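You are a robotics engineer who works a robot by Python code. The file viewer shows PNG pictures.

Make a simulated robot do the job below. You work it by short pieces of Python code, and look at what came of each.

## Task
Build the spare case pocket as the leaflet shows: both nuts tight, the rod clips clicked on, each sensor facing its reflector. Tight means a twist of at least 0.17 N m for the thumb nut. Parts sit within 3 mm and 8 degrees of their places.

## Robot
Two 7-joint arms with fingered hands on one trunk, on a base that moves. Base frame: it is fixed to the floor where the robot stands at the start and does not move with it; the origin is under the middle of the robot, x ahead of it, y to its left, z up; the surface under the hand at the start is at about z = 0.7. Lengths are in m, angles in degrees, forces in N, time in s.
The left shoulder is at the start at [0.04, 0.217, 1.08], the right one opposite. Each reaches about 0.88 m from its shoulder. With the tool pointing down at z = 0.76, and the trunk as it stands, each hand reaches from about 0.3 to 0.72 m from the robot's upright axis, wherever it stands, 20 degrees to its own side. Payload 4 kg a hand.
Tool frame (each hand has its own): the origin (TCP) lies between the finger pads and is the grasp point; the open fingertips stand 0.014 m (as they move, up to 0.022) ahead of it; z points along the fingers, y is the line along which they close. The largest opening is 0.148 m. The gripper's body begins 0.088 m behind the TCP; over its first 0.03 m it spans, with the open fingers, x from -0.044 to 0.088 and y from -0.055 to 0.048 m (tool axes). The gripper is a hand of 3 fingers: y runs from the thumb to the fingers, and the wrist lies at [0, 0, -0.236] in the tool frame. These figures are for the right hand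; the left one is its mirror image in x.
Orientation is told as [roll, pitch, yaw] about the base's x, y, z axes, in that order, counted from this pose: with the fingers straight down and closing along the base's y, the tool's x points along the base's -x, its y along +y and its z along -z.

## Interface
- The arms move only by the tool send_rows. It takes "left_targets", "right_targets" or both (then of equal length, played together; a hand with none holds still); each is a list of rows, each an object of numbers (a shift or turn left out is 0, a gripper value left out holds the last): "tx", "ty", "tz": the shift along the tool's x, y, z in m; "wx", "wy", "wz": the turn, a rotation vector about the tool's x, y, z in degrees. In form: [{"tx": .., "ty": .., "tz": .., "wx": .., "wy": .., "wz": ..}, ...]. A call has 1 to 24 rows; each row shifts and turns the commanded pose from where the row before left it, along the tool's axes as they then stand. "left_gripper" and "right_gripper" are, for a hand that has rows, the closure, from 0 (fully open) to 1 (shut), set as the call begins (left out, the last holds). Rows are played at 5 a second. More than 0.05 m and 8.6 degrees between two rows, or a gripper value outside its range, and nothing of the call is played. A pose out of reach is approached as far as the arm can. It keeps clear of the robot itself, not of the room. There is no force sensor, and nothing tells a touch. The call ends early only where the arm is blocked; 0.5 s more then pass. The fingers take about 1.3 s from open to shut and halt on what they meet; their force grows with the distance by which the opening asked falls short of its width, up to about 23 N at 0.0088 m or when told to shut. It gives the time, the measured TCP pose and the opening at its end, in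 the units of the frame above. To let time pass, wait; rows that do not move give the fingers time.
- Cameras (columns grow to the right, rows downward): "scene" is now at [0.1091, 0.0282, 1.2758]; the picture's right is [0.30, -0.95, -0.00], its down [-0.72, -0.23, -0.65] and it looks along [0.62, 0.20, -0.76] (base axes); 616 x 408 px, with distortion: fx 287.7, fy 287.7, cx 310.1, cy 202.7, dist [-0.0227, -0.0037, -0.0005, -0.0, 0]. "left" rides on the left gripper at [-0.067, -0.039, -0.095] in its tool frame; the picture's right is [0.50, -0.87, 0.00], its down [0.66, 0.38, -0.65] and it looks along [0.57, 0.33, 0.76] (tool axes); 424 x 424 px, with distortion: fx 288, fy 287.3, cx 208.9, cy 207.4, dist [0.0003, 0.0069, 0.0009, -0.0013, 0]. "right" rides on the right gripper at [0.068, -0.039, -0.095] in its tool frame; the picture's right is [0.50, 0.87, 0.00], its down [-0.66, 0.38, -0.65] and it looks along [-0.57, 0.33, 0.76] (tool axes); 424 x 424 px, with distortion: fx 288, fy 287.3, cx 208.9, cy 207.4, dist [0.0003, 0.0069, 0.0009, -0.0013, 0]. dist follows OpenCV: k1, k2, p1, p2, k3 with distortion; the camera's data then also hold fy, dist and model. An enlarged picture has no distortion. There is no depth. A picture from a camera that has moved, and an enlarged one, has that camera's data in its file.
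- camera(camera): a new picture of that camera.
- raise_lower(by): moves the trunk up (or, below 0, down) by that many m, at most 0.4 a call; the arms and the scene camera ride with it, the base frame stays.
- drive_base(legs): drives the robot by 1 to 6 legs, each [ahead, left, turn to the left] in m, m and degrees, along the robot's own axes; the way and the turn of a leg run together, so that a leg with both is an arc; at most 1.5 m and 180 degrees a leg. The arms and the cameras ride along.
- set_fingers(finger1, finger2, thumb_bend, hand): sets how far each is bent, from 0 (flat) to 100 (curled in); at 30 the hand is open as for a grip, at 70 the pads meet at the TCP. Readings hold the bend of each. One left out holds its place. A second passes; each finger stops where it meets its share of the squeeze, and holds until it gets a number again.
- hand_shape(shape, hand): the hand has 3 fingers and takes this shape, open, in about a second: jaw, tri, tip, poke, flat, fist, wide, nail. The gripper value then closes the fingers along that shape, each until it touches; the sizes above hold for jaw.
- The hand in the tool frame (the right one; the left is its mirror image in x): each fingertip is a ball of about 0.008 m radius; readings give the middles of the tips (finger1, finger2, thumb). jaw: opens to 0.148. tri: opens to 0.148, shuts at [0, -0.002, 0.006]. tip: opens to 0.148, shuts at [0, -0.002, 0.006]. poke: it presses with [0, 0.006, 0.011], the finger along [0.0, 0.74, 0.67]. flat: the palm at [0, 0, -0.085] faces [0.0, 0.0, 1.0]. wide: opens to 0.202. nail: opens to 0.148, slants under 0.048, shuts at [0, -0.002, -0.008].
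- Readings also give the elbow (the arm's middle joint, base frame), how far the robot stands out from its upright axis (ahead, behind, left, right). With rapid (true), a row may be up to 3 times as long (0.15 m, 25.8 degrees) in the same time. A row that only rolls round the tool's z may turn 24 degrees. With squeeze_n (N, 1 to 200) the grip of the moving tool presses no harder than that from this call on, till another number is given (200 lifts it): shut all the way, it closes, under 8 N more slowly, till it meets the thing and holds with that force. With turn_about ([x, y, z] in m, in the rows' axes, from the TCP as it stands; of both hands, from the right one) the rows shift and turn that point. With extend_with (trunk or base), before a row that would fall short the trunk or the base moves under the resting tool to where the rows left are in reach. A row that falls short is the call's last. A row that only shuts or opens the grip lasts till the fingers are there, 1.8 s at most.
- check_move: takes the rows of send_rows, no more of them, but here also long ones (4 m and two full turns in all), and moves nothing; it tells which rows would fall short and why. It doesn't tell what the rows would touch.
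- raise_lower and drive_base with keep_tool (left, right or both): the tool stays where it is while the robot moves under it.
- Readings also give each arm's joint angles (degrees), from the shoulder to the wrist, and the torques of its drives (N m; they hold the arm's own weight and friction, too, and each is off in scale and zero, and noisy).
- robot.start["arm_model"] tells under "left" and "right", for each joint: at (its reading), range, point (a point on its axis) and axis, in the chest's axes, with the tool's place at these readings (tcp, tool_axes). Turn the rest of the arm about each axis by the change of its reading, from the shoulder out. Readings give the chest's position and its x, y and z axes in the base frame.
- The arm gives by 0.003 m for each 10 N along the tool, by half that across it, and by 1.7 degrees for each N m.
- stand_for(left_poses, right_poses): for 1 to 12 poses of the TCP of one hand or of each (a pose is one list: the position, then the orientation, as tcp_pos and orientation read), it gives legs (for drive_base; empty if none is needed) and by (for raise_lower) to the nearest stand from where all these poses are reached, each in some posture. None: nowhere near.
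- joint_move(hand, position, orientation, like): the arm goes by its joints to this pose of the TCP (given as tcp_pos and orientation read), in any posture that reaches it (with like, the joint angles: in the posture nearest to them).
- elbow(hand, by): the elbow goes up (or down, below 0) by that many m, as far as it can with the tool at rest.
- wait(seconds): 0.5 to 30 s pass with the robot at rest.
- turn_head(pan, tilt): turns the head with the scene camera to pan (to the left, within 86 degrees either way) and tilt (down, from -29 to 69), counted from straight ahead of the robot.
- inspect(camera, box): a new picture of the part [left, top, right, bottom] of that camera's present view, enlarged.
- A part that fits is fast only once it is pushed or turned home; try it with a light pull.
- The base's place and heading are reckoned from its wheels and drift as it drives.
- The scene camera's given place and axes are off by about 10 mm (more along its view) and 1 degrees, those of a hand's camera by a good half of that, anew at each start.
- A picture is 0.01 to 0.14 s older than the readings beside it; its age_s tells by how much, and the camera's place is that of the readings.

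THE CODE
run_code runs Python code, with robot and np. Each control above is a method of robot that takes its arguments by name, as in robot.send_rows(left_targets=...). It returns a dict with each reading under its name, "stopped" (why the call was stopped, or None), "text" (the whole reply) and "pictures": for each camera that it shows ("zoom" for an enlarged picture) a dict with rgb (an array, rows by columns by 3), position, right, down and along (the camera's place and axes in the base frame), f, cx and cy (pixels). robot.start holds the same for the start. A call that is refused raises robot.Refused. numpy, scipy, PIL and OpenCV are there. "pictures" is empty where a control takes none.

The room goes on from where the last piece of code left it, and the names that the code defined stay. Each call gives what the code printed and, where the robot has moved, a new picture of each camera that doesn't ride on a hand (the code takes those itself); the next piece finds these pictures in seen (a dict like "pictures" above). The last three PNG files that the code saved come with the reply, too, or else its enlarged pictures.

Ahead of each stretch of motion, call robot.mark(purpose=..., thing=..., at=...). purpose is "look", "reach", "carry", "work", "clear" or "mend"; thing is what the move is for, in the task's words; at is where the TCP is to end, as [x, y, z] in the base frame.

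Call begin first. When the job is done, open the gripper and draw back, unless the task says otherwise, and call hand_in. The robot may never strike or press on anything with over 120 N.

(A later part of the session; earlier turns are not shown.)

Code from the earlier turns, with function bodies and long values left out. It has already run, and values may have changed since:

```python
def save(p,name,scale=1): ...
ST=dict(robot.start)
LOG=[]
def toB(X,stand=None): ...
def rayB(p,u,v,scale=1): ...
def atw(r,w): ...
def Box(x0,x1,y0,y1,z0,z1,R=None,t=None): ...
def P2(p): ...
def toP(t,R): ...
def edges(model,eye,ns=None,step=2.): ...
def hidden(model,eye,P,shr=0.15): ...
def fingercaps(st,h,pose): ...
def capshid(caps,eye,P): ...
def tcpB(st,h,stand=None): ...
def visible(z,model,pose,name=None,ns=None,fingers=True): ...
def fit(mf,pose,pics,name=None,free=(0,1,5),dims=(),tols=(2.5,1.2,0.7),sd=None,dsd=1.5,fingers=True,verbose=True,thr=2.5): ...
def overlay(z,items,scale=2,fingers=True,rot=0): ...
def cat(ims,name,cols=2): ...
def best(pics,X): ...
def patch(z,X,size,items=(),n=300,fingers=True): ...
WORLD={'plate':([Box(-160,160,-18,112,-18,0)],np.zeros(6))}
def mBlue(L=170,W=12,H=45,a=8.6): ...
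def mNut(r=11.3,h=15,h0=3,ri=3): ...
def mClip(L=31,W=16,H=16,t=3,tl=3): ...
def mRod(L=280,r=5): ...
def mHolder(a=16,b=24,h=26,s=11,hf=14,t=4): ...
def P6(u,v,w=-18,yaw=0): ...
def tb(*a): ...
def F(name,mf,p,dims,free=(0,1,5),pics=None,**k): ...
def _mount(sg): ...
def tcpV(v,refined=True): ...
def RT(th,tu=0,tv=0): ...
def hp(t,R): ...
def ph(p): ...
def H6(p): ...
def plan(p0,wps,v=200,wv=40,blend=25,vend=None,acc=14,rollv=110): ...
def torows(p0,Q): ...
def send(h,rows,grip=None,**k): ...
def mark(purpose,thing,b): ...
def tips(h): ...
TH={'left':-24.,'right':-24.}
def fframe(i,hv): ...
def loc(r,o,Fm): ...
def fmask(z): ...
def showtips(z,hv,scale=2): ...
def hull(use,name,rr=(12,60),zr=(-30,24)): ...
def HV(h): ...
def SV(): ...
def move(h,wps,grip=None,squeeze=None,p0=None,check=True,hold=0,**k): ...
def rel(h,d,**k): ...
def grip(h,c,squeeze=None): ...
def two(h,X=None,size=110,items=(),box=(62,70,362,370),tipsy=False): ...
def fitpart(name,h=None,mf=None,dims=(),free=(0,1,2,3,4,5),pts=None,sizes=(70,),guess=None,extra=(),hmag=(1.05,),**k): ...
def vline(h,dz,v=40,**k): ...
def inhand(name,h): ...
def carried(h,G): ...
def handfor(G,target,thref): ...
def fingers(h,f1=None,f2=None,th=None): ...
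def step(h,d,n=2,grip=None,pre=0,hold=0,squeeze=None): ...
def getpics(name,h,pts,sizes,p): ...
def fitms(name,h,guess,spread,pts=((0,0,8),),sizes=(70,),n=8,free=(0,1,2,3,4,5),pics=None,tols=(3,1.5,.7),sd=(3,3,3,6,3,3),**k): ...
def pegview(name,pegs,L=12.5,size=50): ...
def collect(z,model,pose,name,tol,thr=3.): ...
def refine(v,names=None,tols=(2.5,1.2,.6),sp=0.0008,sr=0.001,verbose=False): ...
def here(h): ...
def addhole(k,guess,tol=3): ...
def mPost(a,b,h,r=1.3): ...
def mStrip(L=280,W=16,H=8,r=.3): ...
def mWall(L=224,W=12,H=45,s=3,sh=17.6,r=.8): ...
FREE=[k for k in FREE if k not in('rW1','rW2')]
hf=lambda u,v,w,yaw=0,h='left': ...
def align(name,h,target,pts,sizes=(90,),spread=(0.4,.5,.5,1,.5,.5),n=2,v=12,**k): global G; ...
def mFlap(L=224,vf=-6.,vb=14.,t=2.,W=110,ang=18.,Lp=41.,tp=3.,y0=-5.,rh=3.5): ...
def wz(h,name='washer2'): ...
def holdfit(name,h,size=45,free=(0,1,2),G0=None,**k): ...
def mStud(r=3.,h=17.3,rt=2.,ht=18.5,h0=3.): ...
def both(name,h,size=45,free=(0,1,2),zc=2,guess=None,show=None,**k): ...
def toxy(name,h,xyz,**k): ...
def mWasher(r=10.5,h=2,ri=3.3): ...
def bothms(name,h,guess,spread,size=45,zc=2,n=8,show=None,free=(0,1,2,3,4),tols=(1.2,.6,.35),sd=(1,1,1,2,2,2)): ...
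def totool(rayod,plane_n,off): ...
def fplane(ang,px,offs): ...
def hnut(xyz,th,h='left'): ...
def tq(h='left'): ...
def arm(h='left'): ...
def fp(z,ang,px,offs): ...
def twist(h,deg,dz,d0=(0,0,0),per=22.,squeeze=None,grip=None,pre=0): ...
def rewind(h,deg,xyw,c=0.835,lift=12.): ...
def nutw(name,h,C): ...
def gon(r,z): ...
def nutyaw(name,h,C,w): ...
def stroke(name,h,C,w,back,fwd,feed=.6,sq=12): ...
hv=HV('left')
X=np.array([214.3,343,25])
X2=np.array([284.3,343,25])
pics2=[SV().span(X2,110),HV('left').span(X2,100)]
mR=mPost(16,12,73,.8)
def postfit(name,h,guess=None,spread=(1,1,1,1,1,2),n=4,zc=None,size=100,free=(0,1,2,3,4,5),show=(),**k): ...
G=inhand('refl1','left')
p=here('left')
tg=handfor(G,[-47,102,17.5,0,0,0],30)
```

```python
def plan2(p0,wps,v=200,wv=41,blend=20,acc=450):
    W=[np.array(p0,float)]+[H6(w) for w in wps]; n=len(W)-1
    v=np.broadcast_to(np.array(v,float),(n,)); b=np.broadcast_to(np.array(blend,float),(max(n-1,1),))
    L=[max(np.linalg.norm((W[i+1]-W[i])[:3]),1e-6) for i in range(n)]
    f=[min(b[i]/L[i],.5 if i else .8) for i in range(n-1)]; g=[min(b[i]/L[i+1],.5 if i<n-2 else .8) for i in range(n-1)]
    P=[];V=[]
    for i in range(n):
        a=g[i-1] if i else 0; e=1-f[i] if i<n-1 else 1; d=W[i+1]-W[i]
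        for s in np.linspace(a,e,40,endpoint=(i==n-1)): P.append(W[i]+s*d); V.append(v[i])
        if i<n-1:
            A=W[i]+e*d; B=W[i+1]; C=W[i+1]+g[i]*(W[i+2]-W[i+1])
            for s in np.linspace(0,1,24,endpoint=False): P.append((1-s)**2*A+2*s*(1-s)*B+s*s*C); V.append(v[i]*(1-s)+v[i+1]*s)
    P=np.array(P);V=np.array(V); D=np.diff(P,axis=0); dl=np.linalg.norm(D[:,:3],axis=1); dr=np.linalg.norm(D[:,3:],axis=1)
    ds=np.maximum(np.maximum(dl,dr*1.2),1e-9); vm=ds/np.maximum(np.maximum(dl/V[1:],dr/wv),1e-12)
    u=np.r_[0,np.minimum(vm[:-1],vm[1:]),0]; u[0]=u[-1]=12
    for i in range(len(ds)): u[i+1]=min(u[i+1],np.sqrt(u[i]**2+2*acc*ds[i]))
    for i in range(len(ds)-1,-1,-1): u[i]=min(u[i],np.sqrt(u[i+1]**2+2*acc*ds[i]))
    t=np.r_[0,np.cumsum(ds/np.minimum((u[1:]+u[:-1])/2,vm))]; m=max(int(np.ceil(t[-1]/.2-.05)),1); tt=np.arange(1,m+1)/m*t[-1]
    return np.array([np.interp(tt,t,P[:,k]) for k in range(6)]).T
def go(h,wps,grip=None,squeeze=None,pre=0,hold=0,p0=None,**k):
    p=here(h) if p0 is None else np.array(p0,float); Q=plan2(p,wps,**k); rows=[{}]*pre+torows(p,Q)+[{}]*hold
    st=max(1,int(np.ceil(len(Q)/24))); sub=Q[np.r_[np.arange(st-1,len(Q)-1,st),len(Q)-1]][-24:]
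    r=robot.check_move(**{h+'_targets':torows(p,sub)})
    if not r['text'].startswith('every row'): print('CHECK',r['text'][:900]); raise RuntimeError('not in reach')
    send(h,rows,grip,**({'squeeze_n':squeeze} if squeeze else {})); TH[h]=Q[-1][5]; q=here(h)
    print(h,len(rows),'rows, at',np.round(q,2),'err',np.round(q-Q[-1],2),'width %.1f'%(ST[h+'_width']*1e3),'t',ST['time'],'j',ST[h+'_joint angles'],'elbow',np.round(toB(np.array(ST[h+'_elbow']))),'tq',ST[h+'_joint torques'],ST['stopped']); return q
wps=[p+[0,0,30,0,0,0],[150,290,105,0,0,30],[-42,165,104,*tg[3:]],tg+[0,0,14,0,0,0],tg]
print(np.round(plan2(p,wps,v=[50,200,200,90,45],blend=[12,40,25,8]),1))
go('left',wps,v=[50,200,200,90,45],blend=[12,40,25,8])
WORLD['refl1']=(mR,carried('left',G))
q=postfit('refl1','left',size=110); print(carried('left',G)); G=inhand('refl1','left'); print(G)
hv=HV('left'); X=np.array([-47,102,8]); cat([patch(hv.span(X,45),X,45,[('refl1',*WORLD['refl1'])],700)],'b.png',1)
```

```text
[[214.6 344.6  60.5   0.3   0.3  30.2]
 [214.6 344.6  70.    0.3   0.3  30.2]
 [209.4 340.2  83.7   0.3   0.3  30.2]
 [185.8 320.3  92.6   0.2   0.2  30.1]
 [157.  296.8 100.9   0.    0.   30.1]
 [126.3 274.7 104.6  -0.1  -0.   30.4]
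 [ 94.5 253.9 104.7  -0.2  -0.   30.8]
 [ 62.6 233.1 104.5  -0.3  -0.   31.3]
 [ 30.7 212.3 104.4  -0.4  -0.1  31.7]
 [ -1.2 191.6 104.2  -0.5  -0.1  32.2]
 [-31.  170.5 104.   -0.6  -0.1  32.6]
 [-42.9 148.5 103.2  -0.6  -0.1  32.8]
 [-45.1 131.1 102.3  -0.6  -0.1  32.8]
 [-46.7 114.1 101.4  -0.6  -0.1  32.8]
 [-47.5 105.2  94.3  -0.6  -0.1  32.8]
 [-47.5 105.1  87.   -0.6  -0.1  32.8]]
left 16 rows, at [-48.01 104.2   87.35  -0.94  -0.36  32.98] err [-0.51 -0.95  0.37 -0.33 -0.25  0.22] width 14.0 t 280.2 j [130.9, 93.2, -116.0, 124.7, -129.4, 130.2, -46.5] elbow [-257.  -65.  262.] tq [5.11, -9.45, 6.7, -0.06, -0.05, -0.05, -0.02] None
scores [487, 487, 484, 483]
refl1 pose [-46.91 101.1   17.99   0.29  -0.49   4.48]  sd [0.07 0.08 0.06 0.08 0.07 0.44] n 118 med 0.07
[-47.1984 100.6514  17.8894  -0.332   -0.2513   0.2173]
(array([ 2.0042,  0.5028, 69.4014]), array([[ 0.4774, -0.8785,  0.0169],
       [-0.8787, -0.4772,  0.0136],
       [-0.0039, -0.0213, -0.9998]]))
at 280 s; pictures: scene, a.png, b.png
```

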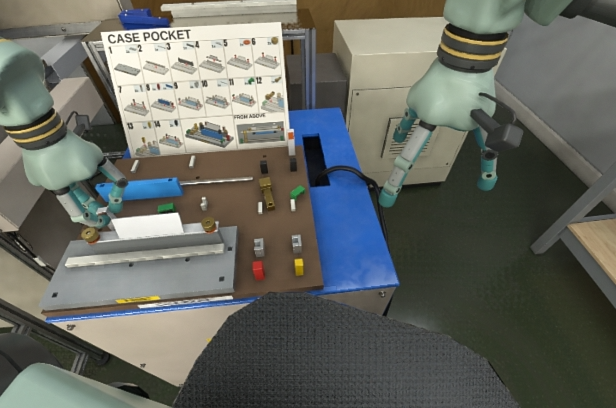

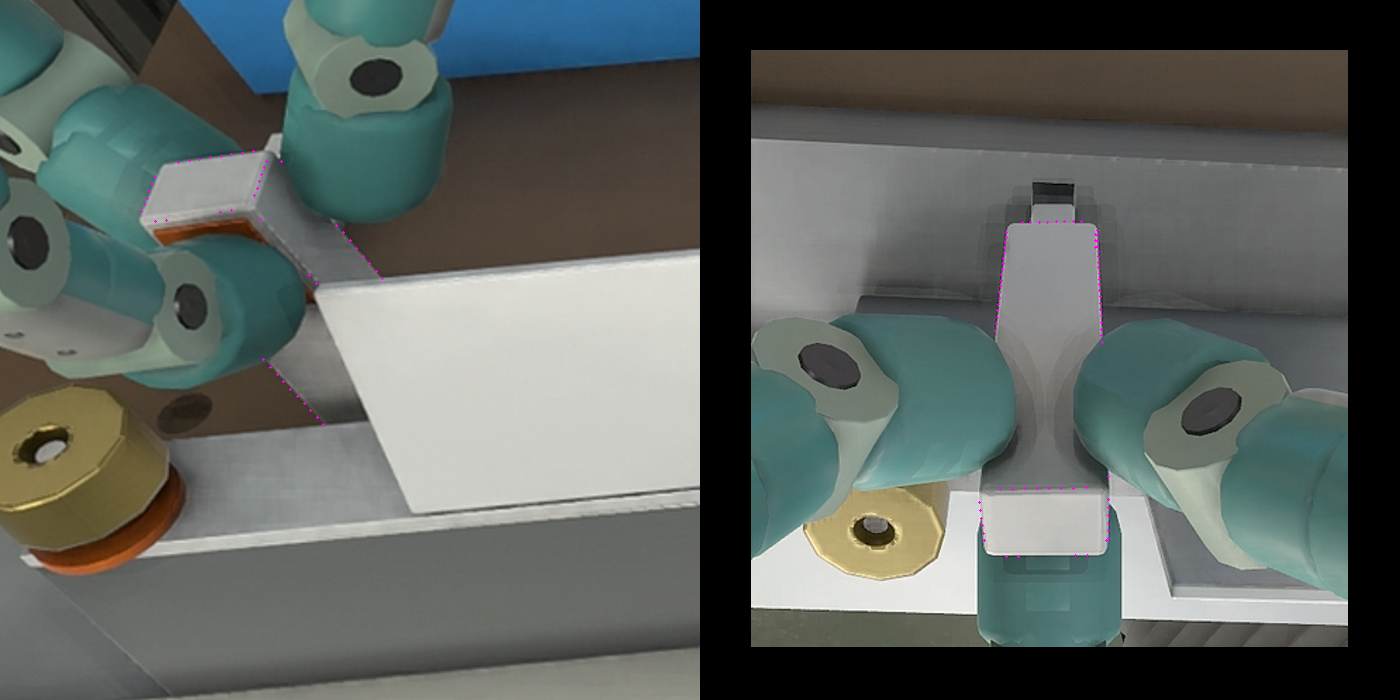

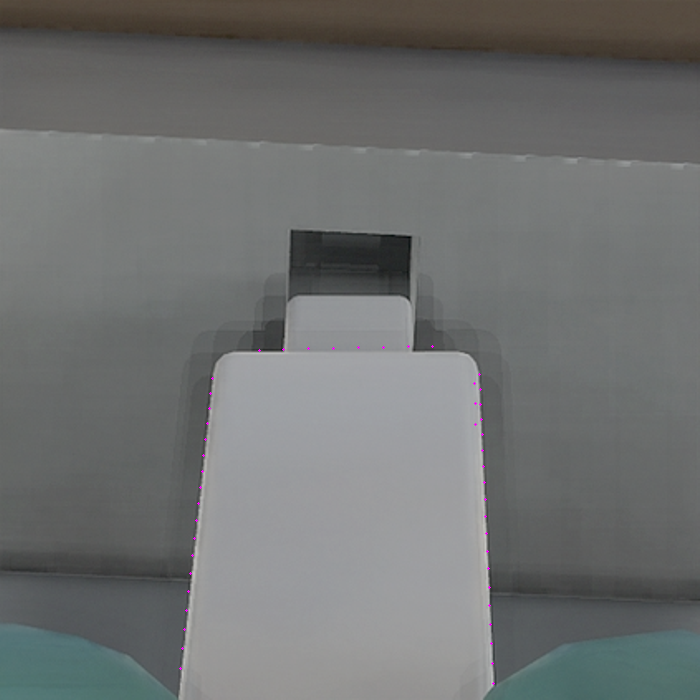

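```python
def reG(name,h,yaw=None,tilt=None):
    m,p=WORLD[name]; p=np.array(p,float)
    if yaw is not None: p[5]=yaw
    if tilt is not None: p[3:5]=tilt
    WORLD[name]=(m,p); return inhand(name,h)
def fine(h,target,n=3,lead=.65,thr=None):
    """bring the held part (G) to target: sideways first, then down"""
    p=here(h); tg=handfor(G,target,p[5]); d=tg-p; Q=[]
    for i in range(1,n+1):
        s=i/n; a=min(1,s/lead); Q.append(p+np.r_[d[:2]*a,d[2]*s**1.3,d[3:]*a])
    send(h,torows(p,np.array(Q))); TH[h]=tg[5]; q=here(h); print('fine',np.round(d,2),'err',np.round(q-tg,2),'chest',ST['chest position'],'tq',ST[h+'_joint torques']); return q
G=reG('refl1','left',yaw=3.2)
fine('left',[-47,102,14.0,0,0,0])
q=postfit('refl1','left',guess=carried('left',G),size=110,spread=(.5,.5,.5,.5,.5,1),n=3); print(carried('left',G))
hv=HV('left'); X=np.array([-47,102,6]); cat([patch(hv.span(X,40),X,40,[('refl1',*WORLD['refl1'])],700)],'b.png',1)
```

```text
fine [ 0.69  1.27 -4.   -0.28  0.55 -3.2 ] err [-0.1   0.02 -0.22  0.23  0.05 -0.07] chest [0.1784, -0.1867, 0.9984] tq [5.06, -10.49, 6.56, -0.62, 0.01, -0.05, 0.02]
scores [484, 483, 482]
refl1 pose [-47.33 102.17  13.64   0.2    0.06  -0.54]  sd [0.07 0.07 0.05 0.08 0.08 0.52] n 112 med 0.05
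[-47.1641 102.2956  13.7655   0.231    0.0494  -0.0728]
at 281 s; pictures: scene, a.png, b.png
```

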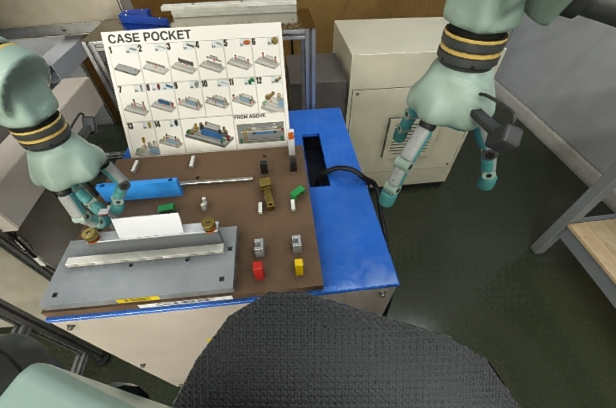

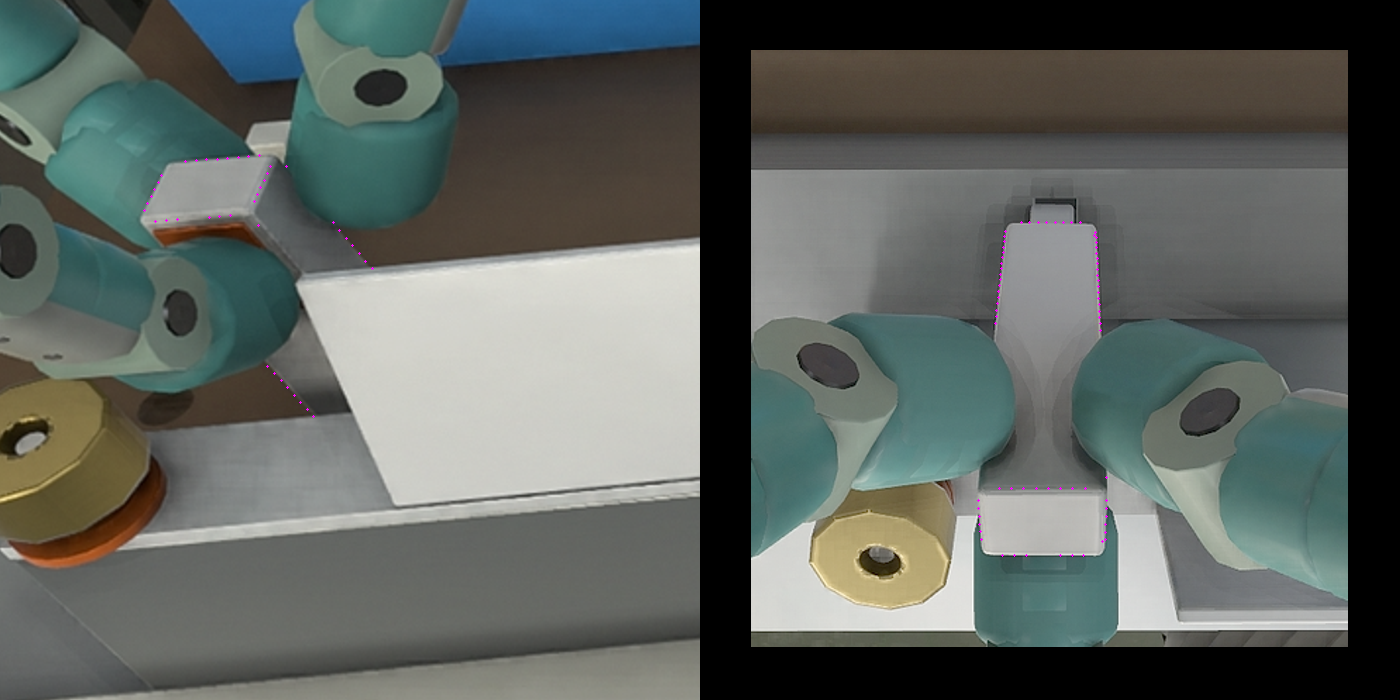

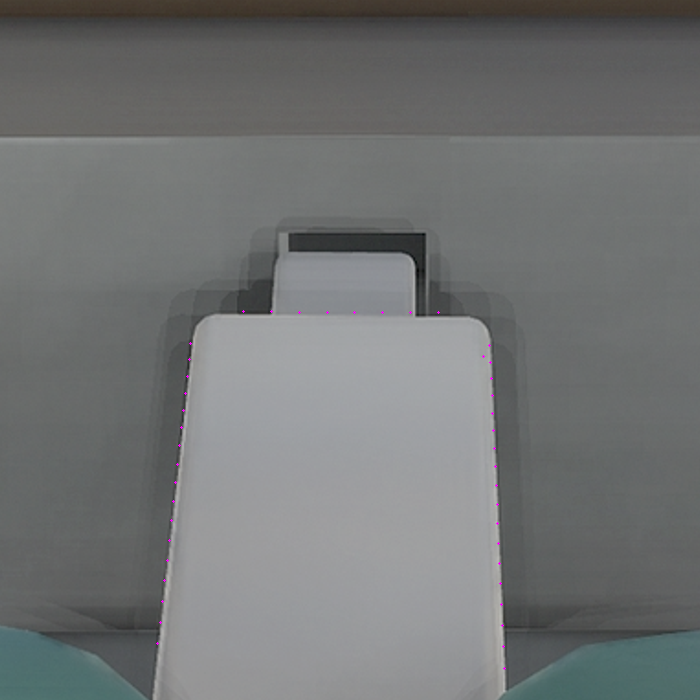

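```python
G=reG('refl1','left',yaw=0)
def insert(h,dxy,depth,first=1.0,n=4,hold=0):
    p=here(h); d=np.r_[dxy,0,0,0,0]
    Q=[p+d*.8+[0,0,-first*.4,0,0,0],p+d+[0,0,-first*1.6,0,0,0]]+[p+d+[0,0,-z,0,0,0] for z in np.linspace(first*1.6,depth,n+1)[1:]]
    send(h,torows(p,np.array(Q))+[{}]*hold); q=here(h); print('insert moved',np.round(q-p,2),'of',dxy,depth,'tips',np.round(tips(h),1).tolist(),'chest',ST['chest position'],'tq',ST[h+'_joint torques'],ST['stopped']); return q
mark('work','first reflector post',(-47,104.5,69))
insert('left',(.45,.05),14.8)
q=postfit('refl1','left',guess=carried('left',G),size=110,spread=(.5,.5,1.5,.5,.5,1),n=4); print(carried('left',G))
hv=HV('left'); X=np.array([-47,102,6]); cat([patch(hv.span(X,40),X,40,[('refl1',*WORLD['refl1'])],700)],'b.png',1)
```

```text
insert moved [  0.73   0.04 -14.19  -0.02   0.02   0.09] of (0.45, 0.05) 14.8 tips [[-10.5, 6.4, 5.4], [11.8, 7.1, 5.7], [-0.4, -14.0, 5.2]] chest [0.1782, -0.1869, 0.9984] tq [4.13, -9.7, 5.94, -0.44, 0.1, -0.04, 0.0] None
scores [432, 432, 431, 430]
refl1 pose [-46.8  101.9   -0.26  -0.03   0.11  -0.7 ]  sd [0.09 0.08 0.05 0.08 0.09 0.64] n 96 med 0.03
[-46.6222 102.1761  -0.5526   0.1792   0.0814   0.0873]
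at 283 s; pictures: scene, a.png, b.png
```

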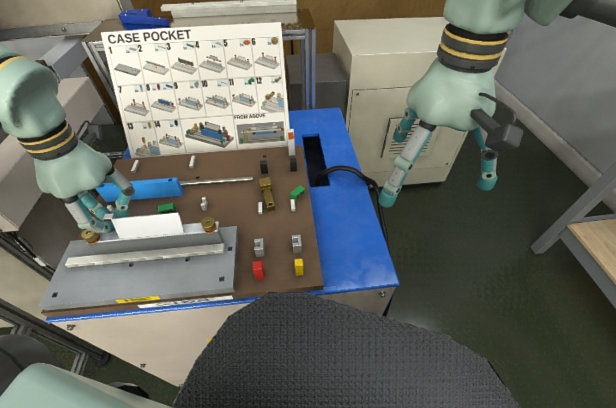

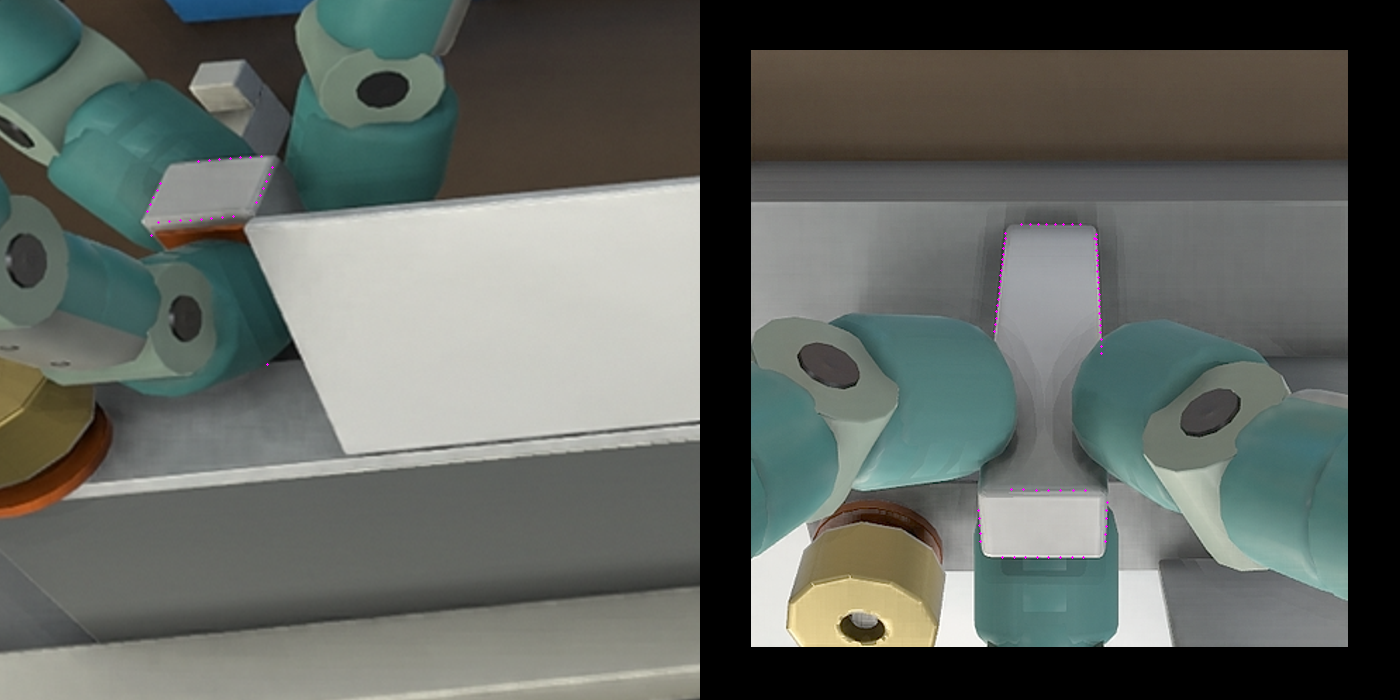

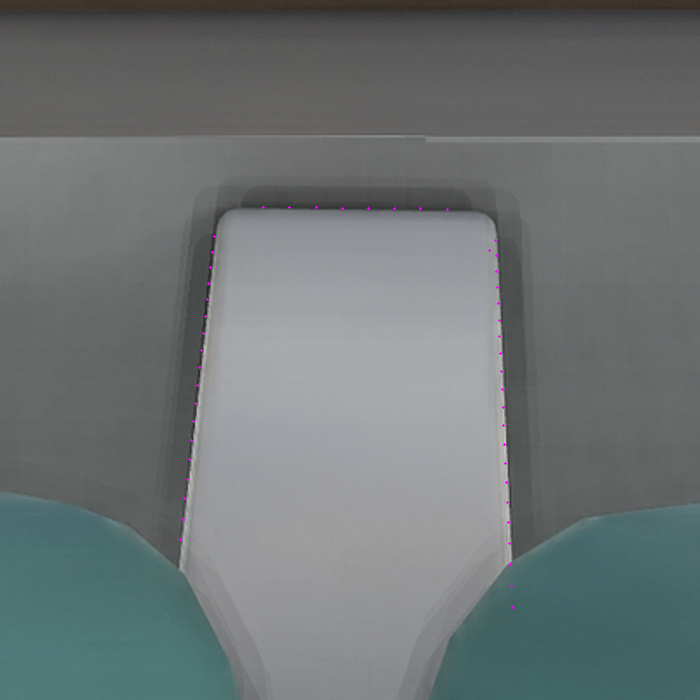

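```python
def filled(k):
    if k in FREE: FREE.remove(k)
filled('sBL'); WORLD['refl1']=(mR,P6(-46.9,102,0))
p=here('left'); mark('reach','second reflector post',(284.3,344.7,52))
go('left',[p+[0,2,44,0,0,0],(284.3,344.7,100,30),(284.3,344.7,52.0,30)],grip=0.79,pre=2,v=[90,220,60],blend=[14,20])
X=np.array([284.3,343,25]); pics=[SV().span(X,110),HV('left').span(X,100)]
q,_=fit(*WORLD['refl2'],pics,'refl2',free=(0,1,5))
cat([patch(z,X,100,[('refl2',*WORLD['refl2'])],620) for z in pics],'a.png')
```

```text
left 18 rows, at [285.59 344.21  51.96  -0.15  -0.23  29.65] err [ 1.29 -0.49 -0.04 -0.15 -0.23 -0.35] width 30.5 t 287.7 j [100.1, 23.7, -110.5, 49.1, -103.3, 100.8, -44.1] elbow [102. 129. 315.] tq [21.02, -1.33, 5.65, -2.08, 0.01, -0.05, -0.07] None
refl2 pose [284.41 342.08 -18.     0.     0.    -2.47]  sd [0.03 0.06 0.37] n 177 med 0.08
at 288 s; pictures: scene, a.png
```

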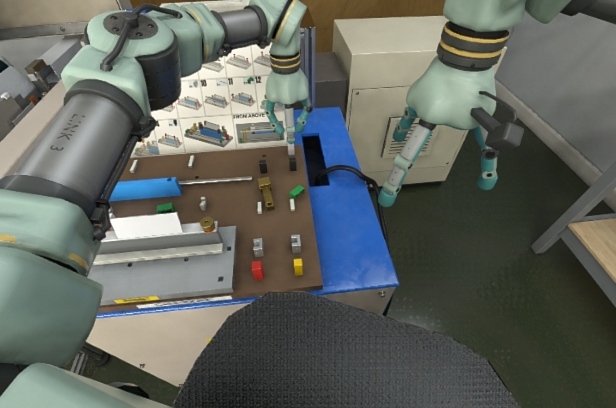

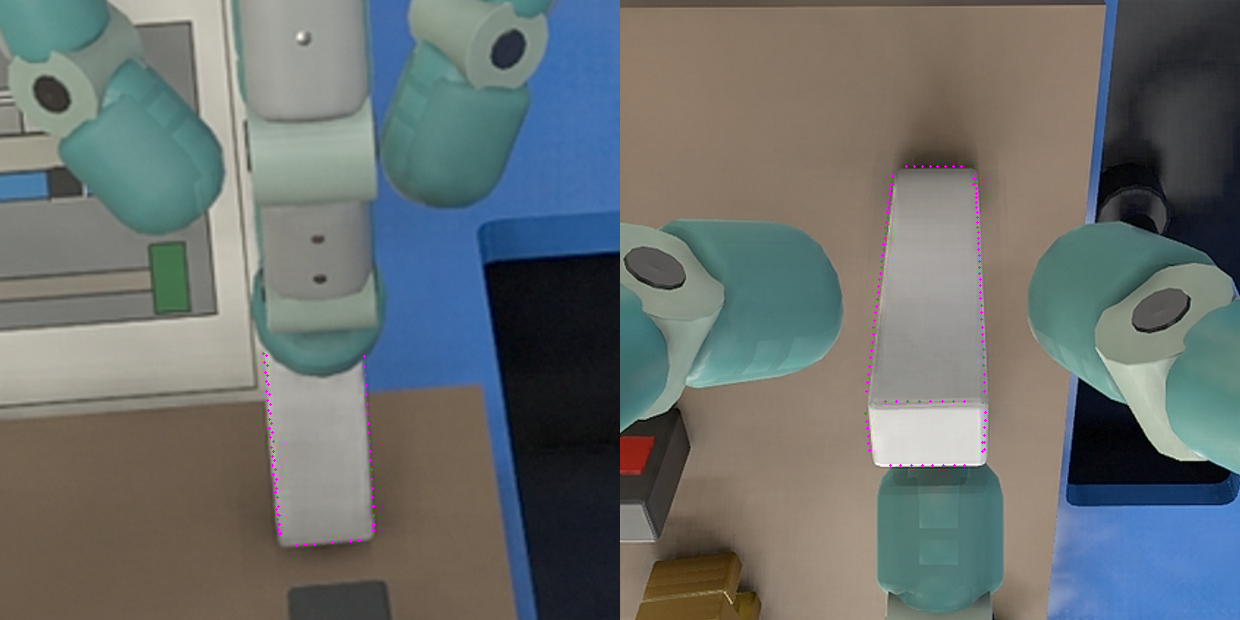

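```python
def close(h,d=(0,0,0),sq=12,rows=5,dth=0):
    p=here(h); d=np.r_[d,0,0,dth]; send(h,torows(p,np.array([p+d*.7,p+d]))+[{}]*(rows-2),1.0,squeeze_n=sq); q=here(h)
    print('closed at',np.round(q,2),'width %.1f'%(ST[h+'_width']*1e3),'tips',np.round(tips(h),1).tolist(),'t',ST['time']); return q
p=close('left',(-1.1,0.2,0),12,dth=.35)
q=postfit('refl2','left',free=(0,1,2,3,4),guess=P6(284.3,342.3,-17.5)); G=inhand('refl2','left'); print(G[0])
assert abs(G[0][2]-69.5)<2.5 and ST['left_width']>.01
tg=handfor(G,[97,102,15.5,0,0,0],30); print(tg)
mark('carry','second reflector post',tg[:3]-[0,0,15])
go('left',[p+[0,0,30,0,0,0],[230,290,105,0,0,30],[104,165,104,*tg[3:]],tg+[0,0,16,0,0,0],tg],v=[50,200,200,90,40],blend=[12,40,25,8])
q=postfit('refl2','left',guess=carried('left',G),size=110,free=(0,1,2,3,4)); print(carried('left',G)); G=inhand('refl2','left')
hv=HV('left'); X=np.array([97,102,6]); cat([patch(hv.span(X,40),X,40,[('refl2',*WORLD['refl2'])],700)],'b.png',1)
```

```text
closed at [284.93 344.17  51.22   0.23  -0.17  30.01] width 12.3 tips [[-10.8, 4.6, 4.0], [12.3, 7.2, 6.0], [-0.2, -9.9, 5.0]] t 290.1
scores [287, 275, 264, 258]
refl2 pose [284.19 342.45 -16.68   0.61  -1.98  -1.99]  sd [0.05 0.11 0.15 0.15 0.07] n 143 med 0.33
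[ 1.2515  1.8112 67.8925]
[100.0016 104.5442  83.3141  -0.4417   1.7974  32.0001]
left 15 rows, at [ 98.65 103.75  84.48  -0.91   1.97  32.41] err [-1.35 -0.79  1.17 -0.47  0.17  0.41] width 0.2 t 294.1 j [118.9, 67.2, -112.9, 128.8, -112.8, 107.2, -8.3] elbow [-166.   44.  336.] tq [10.12, -6.39, 6.56, -1.39, -0.02, 0.07, -0.01] None
scores [68, 56, 55, 51]
refl2 pose [95.02 99.81 16.55 -1.08  2.42  0.58]  sd [0.27 0.14 0.21 0.14 0.31] n 20 med 0.15
[ 95.4661 100.6432  16.6985  -0.4577   0.1713   0.4126]
at 294 s; pictures: scene, a.png, b.png
```

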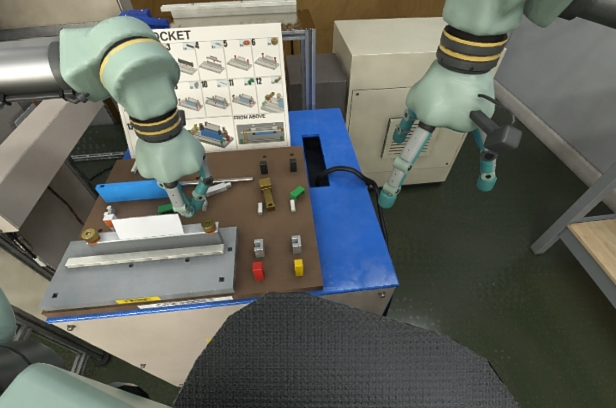

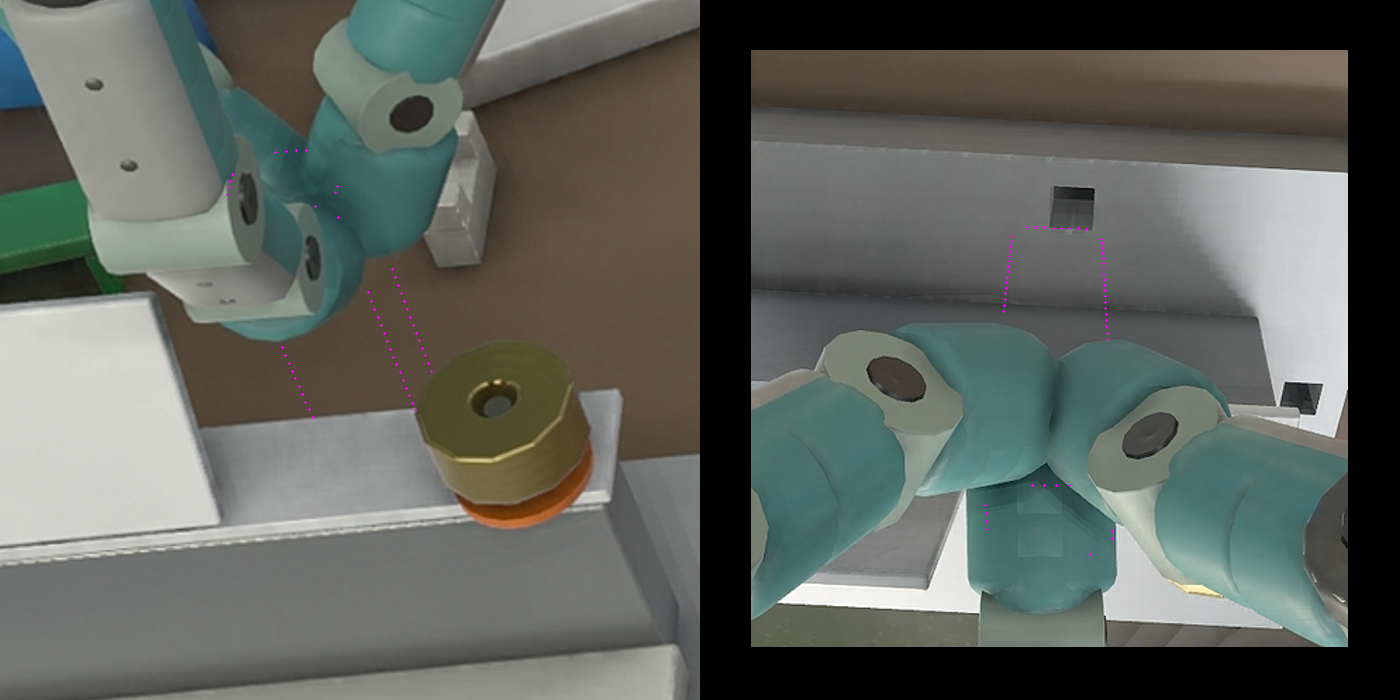

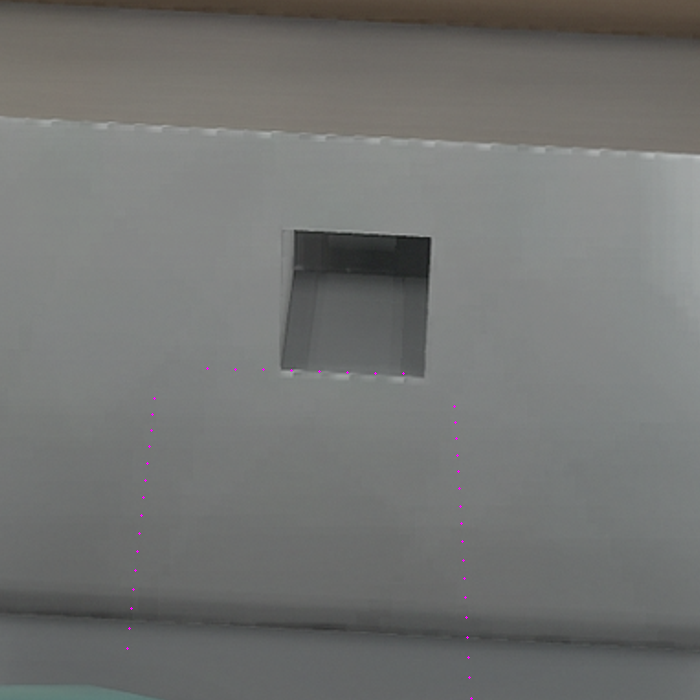

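```python
sv=SV(); hv=HV('left')
X=np.array([125,235,-10]); za=sv.span(X,160); save(za,'a.png',2); save(hv.full,'b.png',2)
for s in LOG[-5:]: print(s['time'],s['left_width'],np.round(np.array(s['left_fingertips'])*1e3,1).tolist())
```

```text
281.2 0.014 [[-10.5, 6.4, 5.4], [11.8, 7.1, 5.7], [-0.4, -14.0, 5.2]]
282.7 0.0138 [[-10.5, 6.4, 5.4], [11.8, 7.1, 5.7], [-0.4, -14.0, 5.2]]
287.7 0.0305 [[-20.5, 12.2, 5.8], [20.6, 12.6, 5.8], [0.0, -22.7, 6.1]]
290.1 0.0123 [[-10.8, 4.6, 4.0], [12.3, 7.2, 6.0], [-0.2, -9.9, 5.0]]
294.1 0.0002 [[-6.7, 2.8, 7.0], [2.8, 4.4, 6.6], [0.0, -5.3, 6.5]]
at 294 s; pictures: a.png, b.png
```

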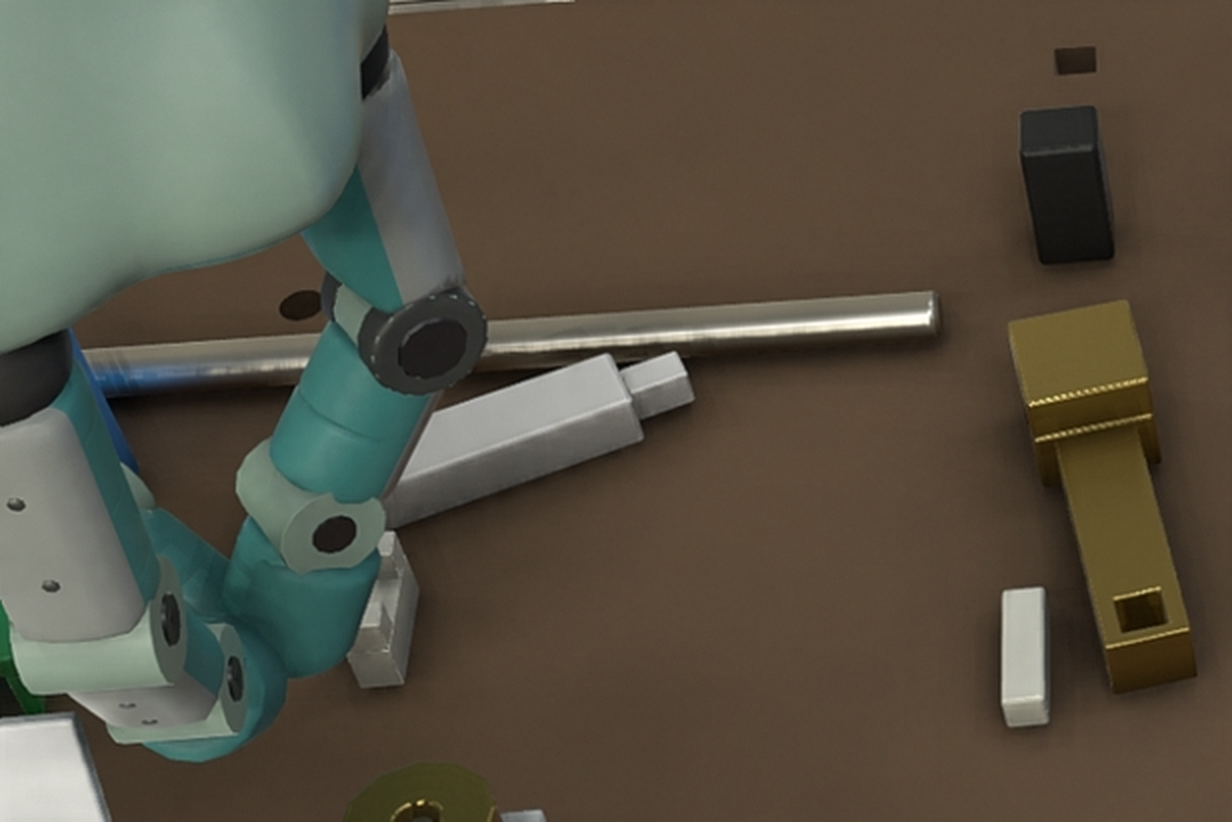

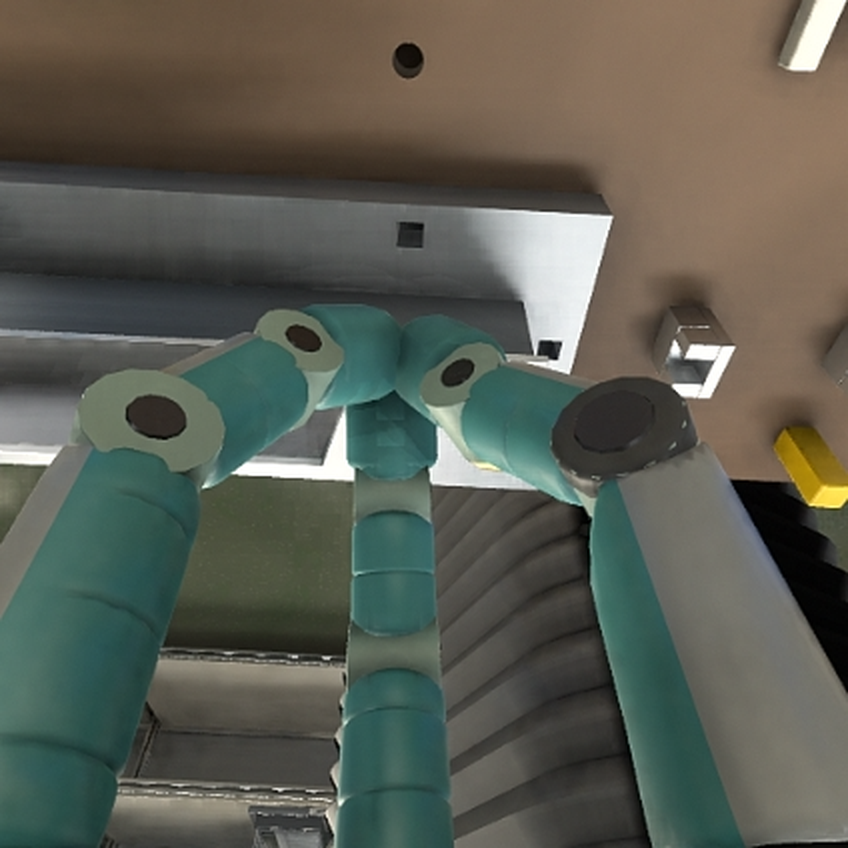

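```python
mLie=[Box(0,73,-8,8,0,12,r=.8),Box(-12.7,0,-4,4,2,10,r=.5)]
a=atw(rayB(za,611,354,2),-6); b=atw(rayB(za,634,400,2),-6); c=atw(rayB(za,392,485,2),-6); print(a,b,c)
yaw=np.degrees(np.arctan2(*(c-b)[1::-1])); g=P6(*((a+b)/2)[:2],-18,yaw); print(g)
zz=sv.span(np.array([100,225,-12]),100)
q,_=fit(mLie,g,[zz],'lie',free=(0,1,5),tols=(3,1.5,.7,.4)); LIE=q
t_,R_=P2(q); print('top end',t_+R_@[73,0,0],'peg tip',t_+R_@[-12.7,0,0])
for px in [(381,534),(395,531),(360,617),(385,613),(362,686),(404,683),(418,598)]: print(px,np.round(atw(rayB(za,*px,2),-1.2),1),np.round(atw(rayB(za,*px,2),-18),1))
q,_=fit(*WORLD['rod'],[za,sv.span(np.array([150,257,-13]),100)],'rod',free=(0,1,5),tols=(3,1.5,.7,.4)); print(WORLD['rod'][1])
cat([patch(zz,np.array([100,225,-12]),110,[('lie',mLie,LIE),('rod',WORLD['rod'][0],q)],900)],'a.png',1)
```

```text
[123.2529 247.2692  -6.    ] [128.8365 233.6922  -6.    ] [ 84.4005 215.9242  -6.    ]
[ 126.0447  240.4807  -18.        0.        0.     -158.2056]
lie pose [ 125.29  241.09  -18.      0.      0.   -158.12]  sd [0.07 0.07 0.27] n 101 med 0.16
top end [ 57.5414 213.8872 -18.    ] peg tip [137.0706 245.8183 -18.    ]
(381, 534) [ 85.9 198.6  -1.2] [ 79.2 214.7 -18. ]
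(395, 531) [ 88.4 199.   -1.2] [ 81.8 215.2 -18. ]
(360, 617) [ 84.7 178.   -1.2] [ 78.  193.4 -18. ]
(385, 613) [ 89.2 178.5  -1.2] [ 82.6 193.9 -18. ]
(362, 686) [ 87.3 161.2  -1.2] [ 80.6 175.9 -18. ]
(404, 683) [ 94.7 161.   -1.2] [ 88.3 175.8 -18. ]
(418, 598) [ 94.7 181.5  -1.2] [ 88.3 197.  -18. ]
rod pose [ 46.44 259.11 -13.     0.     0.    -0.95]  sd [0.13 0.12 0.08] n 118 med 0.11
[ 45.9396 258.2235 -13.       0.       0.      -0.9045]
at 294 s; pictures: a.png
```

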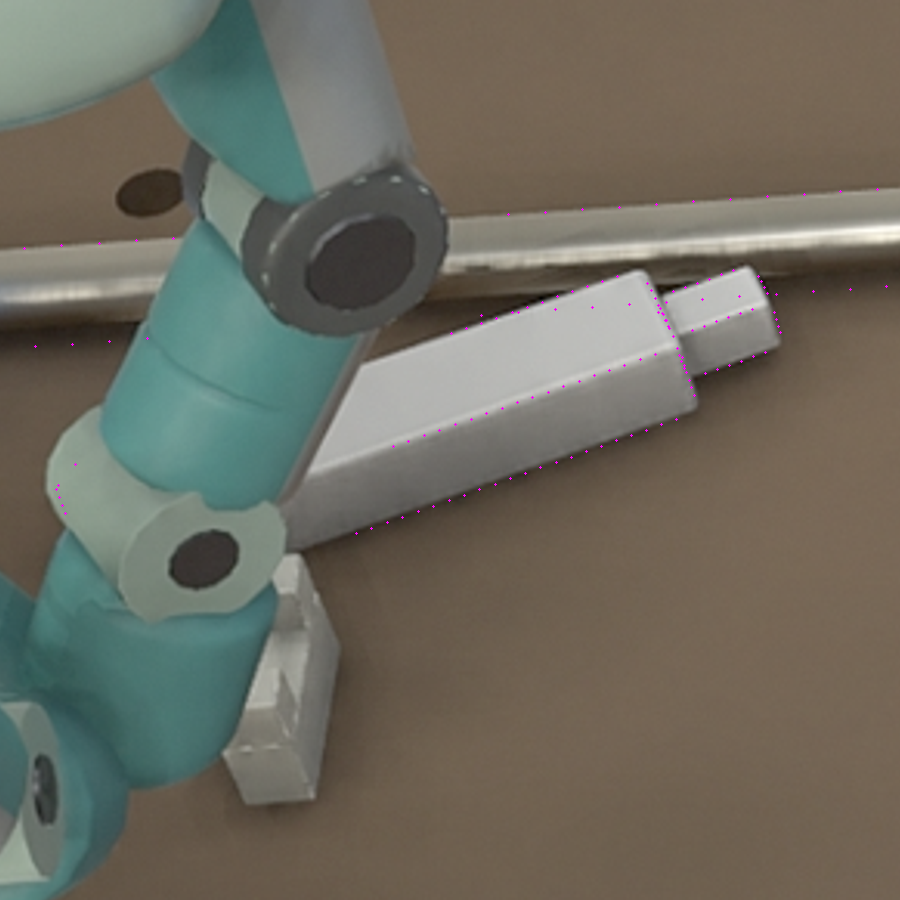

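```python
WORLD['lie']=(mLie,LIE); WORLD['rod']=(WORLD['rod'][0],q)
t_,R_=P2(LIE); Pp=t_+R_@[20,0,0]; print(Pp)
mark('mend','fallen reflector post',(Pp[0],Pp[1],9))
go('left',[(103,170,80,0,0,0),(Pp[0],Pp[1],42,-45),(Pp[0],Pp[1],24,-45)],v=[150,120,50],blend=[25,10])
sv=SV(); hv=HV('left'); X=t_+R_@[36,0,6]; pics=[sv.span(X,110),hv.span(X,110)]
q,_=fit(mLie,LIE,pics,'lie',free=(0,1,5),tols=(2,1,.5)); LIE=q; WORLD['lie']=(mLie,q)
cat([patch(z,X,120,[('lie',mLie,LIE)],700) for z in pics],'a.png'); save(hv.full,'b.png',2)
```

```text
[106.7252 233.6346 -18.    ]
left 12 rows, at [108.32 233.81  23.37   0.15  -0.12 -45.3 ] err [ 1.59  0.17 -0.63  0.15 -0.12 -0.3 ] width 0.2 t 296.9 j [111.7, 58.5, -121.3, 100.8, -108.0, 89.8, -98.9] elbow [-119.   77.  327.] tq [13.71, -5.0, 7.29, -0.71, -0.17, -0.01, 0.0] None
lie pose [ 125.68  241.31  -18.      0.      0.   -158.48]  sd [0.04 0.03 0.06] n 261 med 0.23
at 297 s; pictures: scene, a.png, b.png
```

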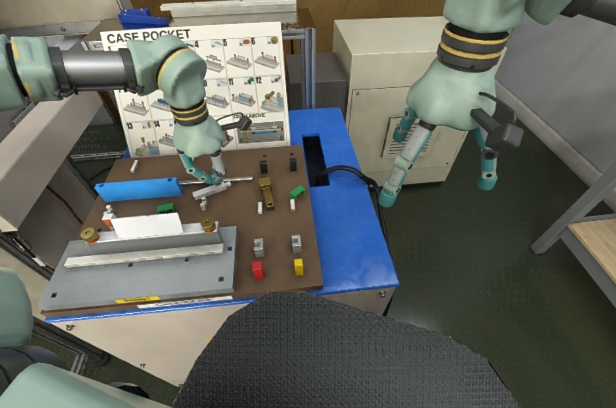

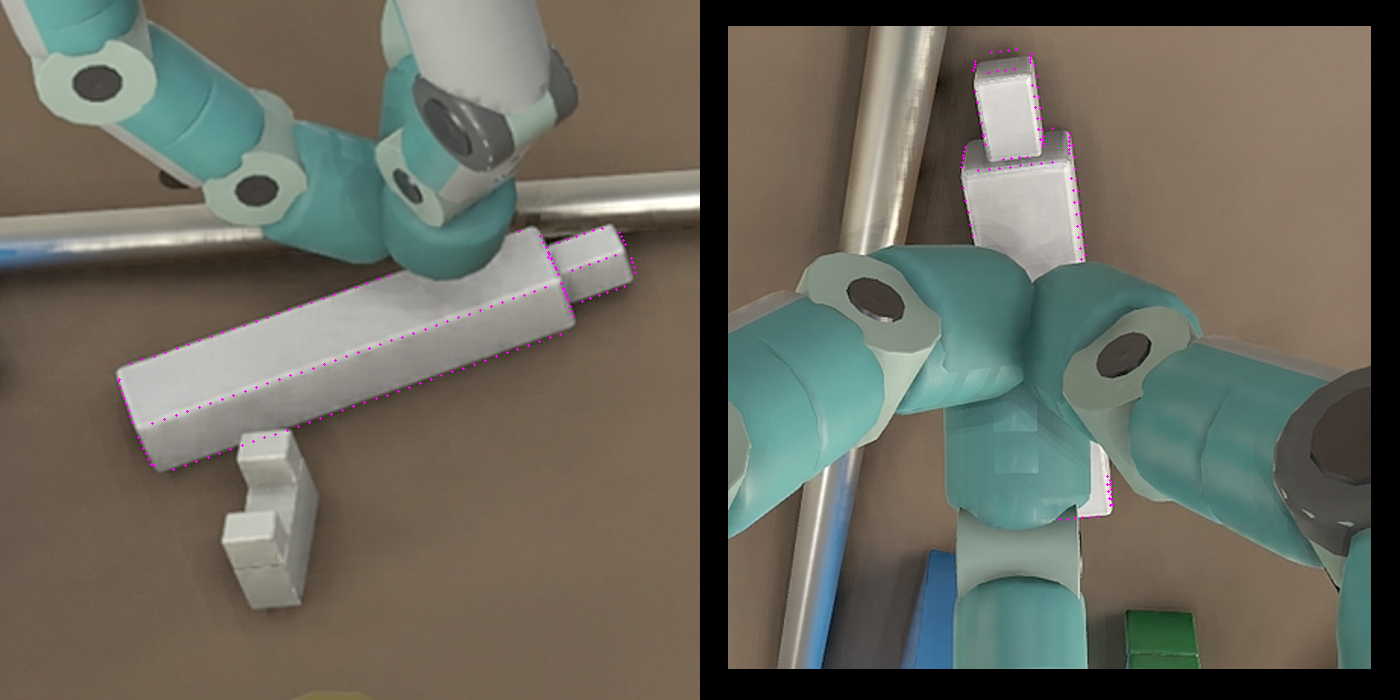

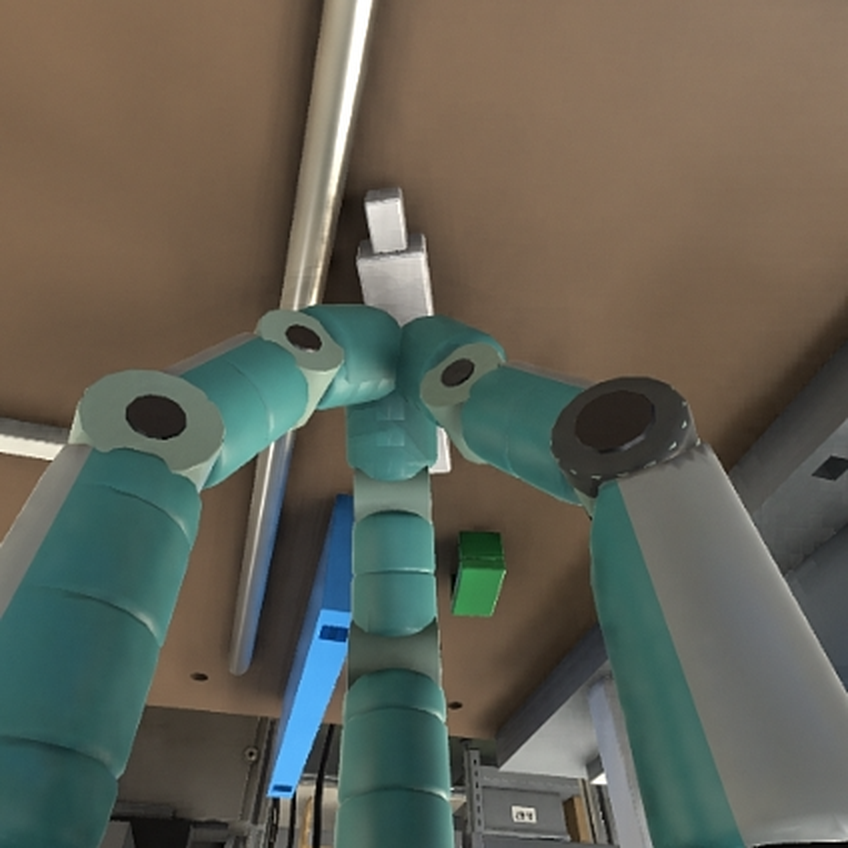

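```python
t_,R_=P2(LIE); Pp=t_+R_@[20,0,0]
go('left',[(Pp[0],Pp[1],8.3,-45)],v=30); print(tips('left'))
p=here('left')
step('left',(37,-.5,0),n=6); print(tips('left'),tq())
sv=SV(); hv=HV('left'); X=np.array([132,229,-12]); pics=[sv.span(X,130),hv.span(X,110)]
q,_=fitms('lie','left',LIE+[37,0,0,0,0,-6],np.array([5,4,0,0,0,7]),pics=pics,n=10,free=(0,1,5),sd=(6,6,3,3,3,8)); LIE=q
cat([patch(z,X,140,[('lie',mLie,LIE)],700) for z in pics],'a.png')
t_,R_=P2(LIE); print('top end',t_+R_@[73,0,0],'peg tip',t_+R_@[-12.7,0,0])
```

```text
left 3 rows, at [108.13 234.59  10.94   0.19  -0.26 -45.24] err [ 1.05  0.61  2.64  0.19 -0.26 -0.24] width 0.2 t 297.9 j [109.9, 58.7, -121.2, 100.7, -108.4, 88.0, -98.2] elbow [-116.   78.  321.] tq [12.69, -3.28, 6.4, -1.3, -0.06, 0.13, -0.07] None
[[-6.7  2.8  7. ]
 [ 2.8  4.4  6.6]
 [ 0.  -5.3  6.5]]
left step [37.  -0.5  0.   0.   0.   0. ] at [143.61 234.35  10.77   0.21  -0.26 -45.17] moved [35.48 -0.23 -0.17  0.02 -0.    0.07] width 0.2 t 299.6
[[-6.7  2.8  7. ]
 [ 2.8  4.4  6.6]
 [ 0.  -5.3  6.5]] [12.99, -3.73, 6.59, -0.4, 0.08, -0.15, 0.01]
scores [569, 565, 556, 501, 391, 308, 279, 234, 215, 195]
lie pose [ 161.19  241.85  -18.      0.      0.   -158.31]  sd [0.04 0.03 0.05] n 240 med 0.28
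top end [ 93.3608 214.8715 -18.    ] peg tip [172.9941 246.5421 -18.    ]
at 300 s; pictures: scene, a.png
```

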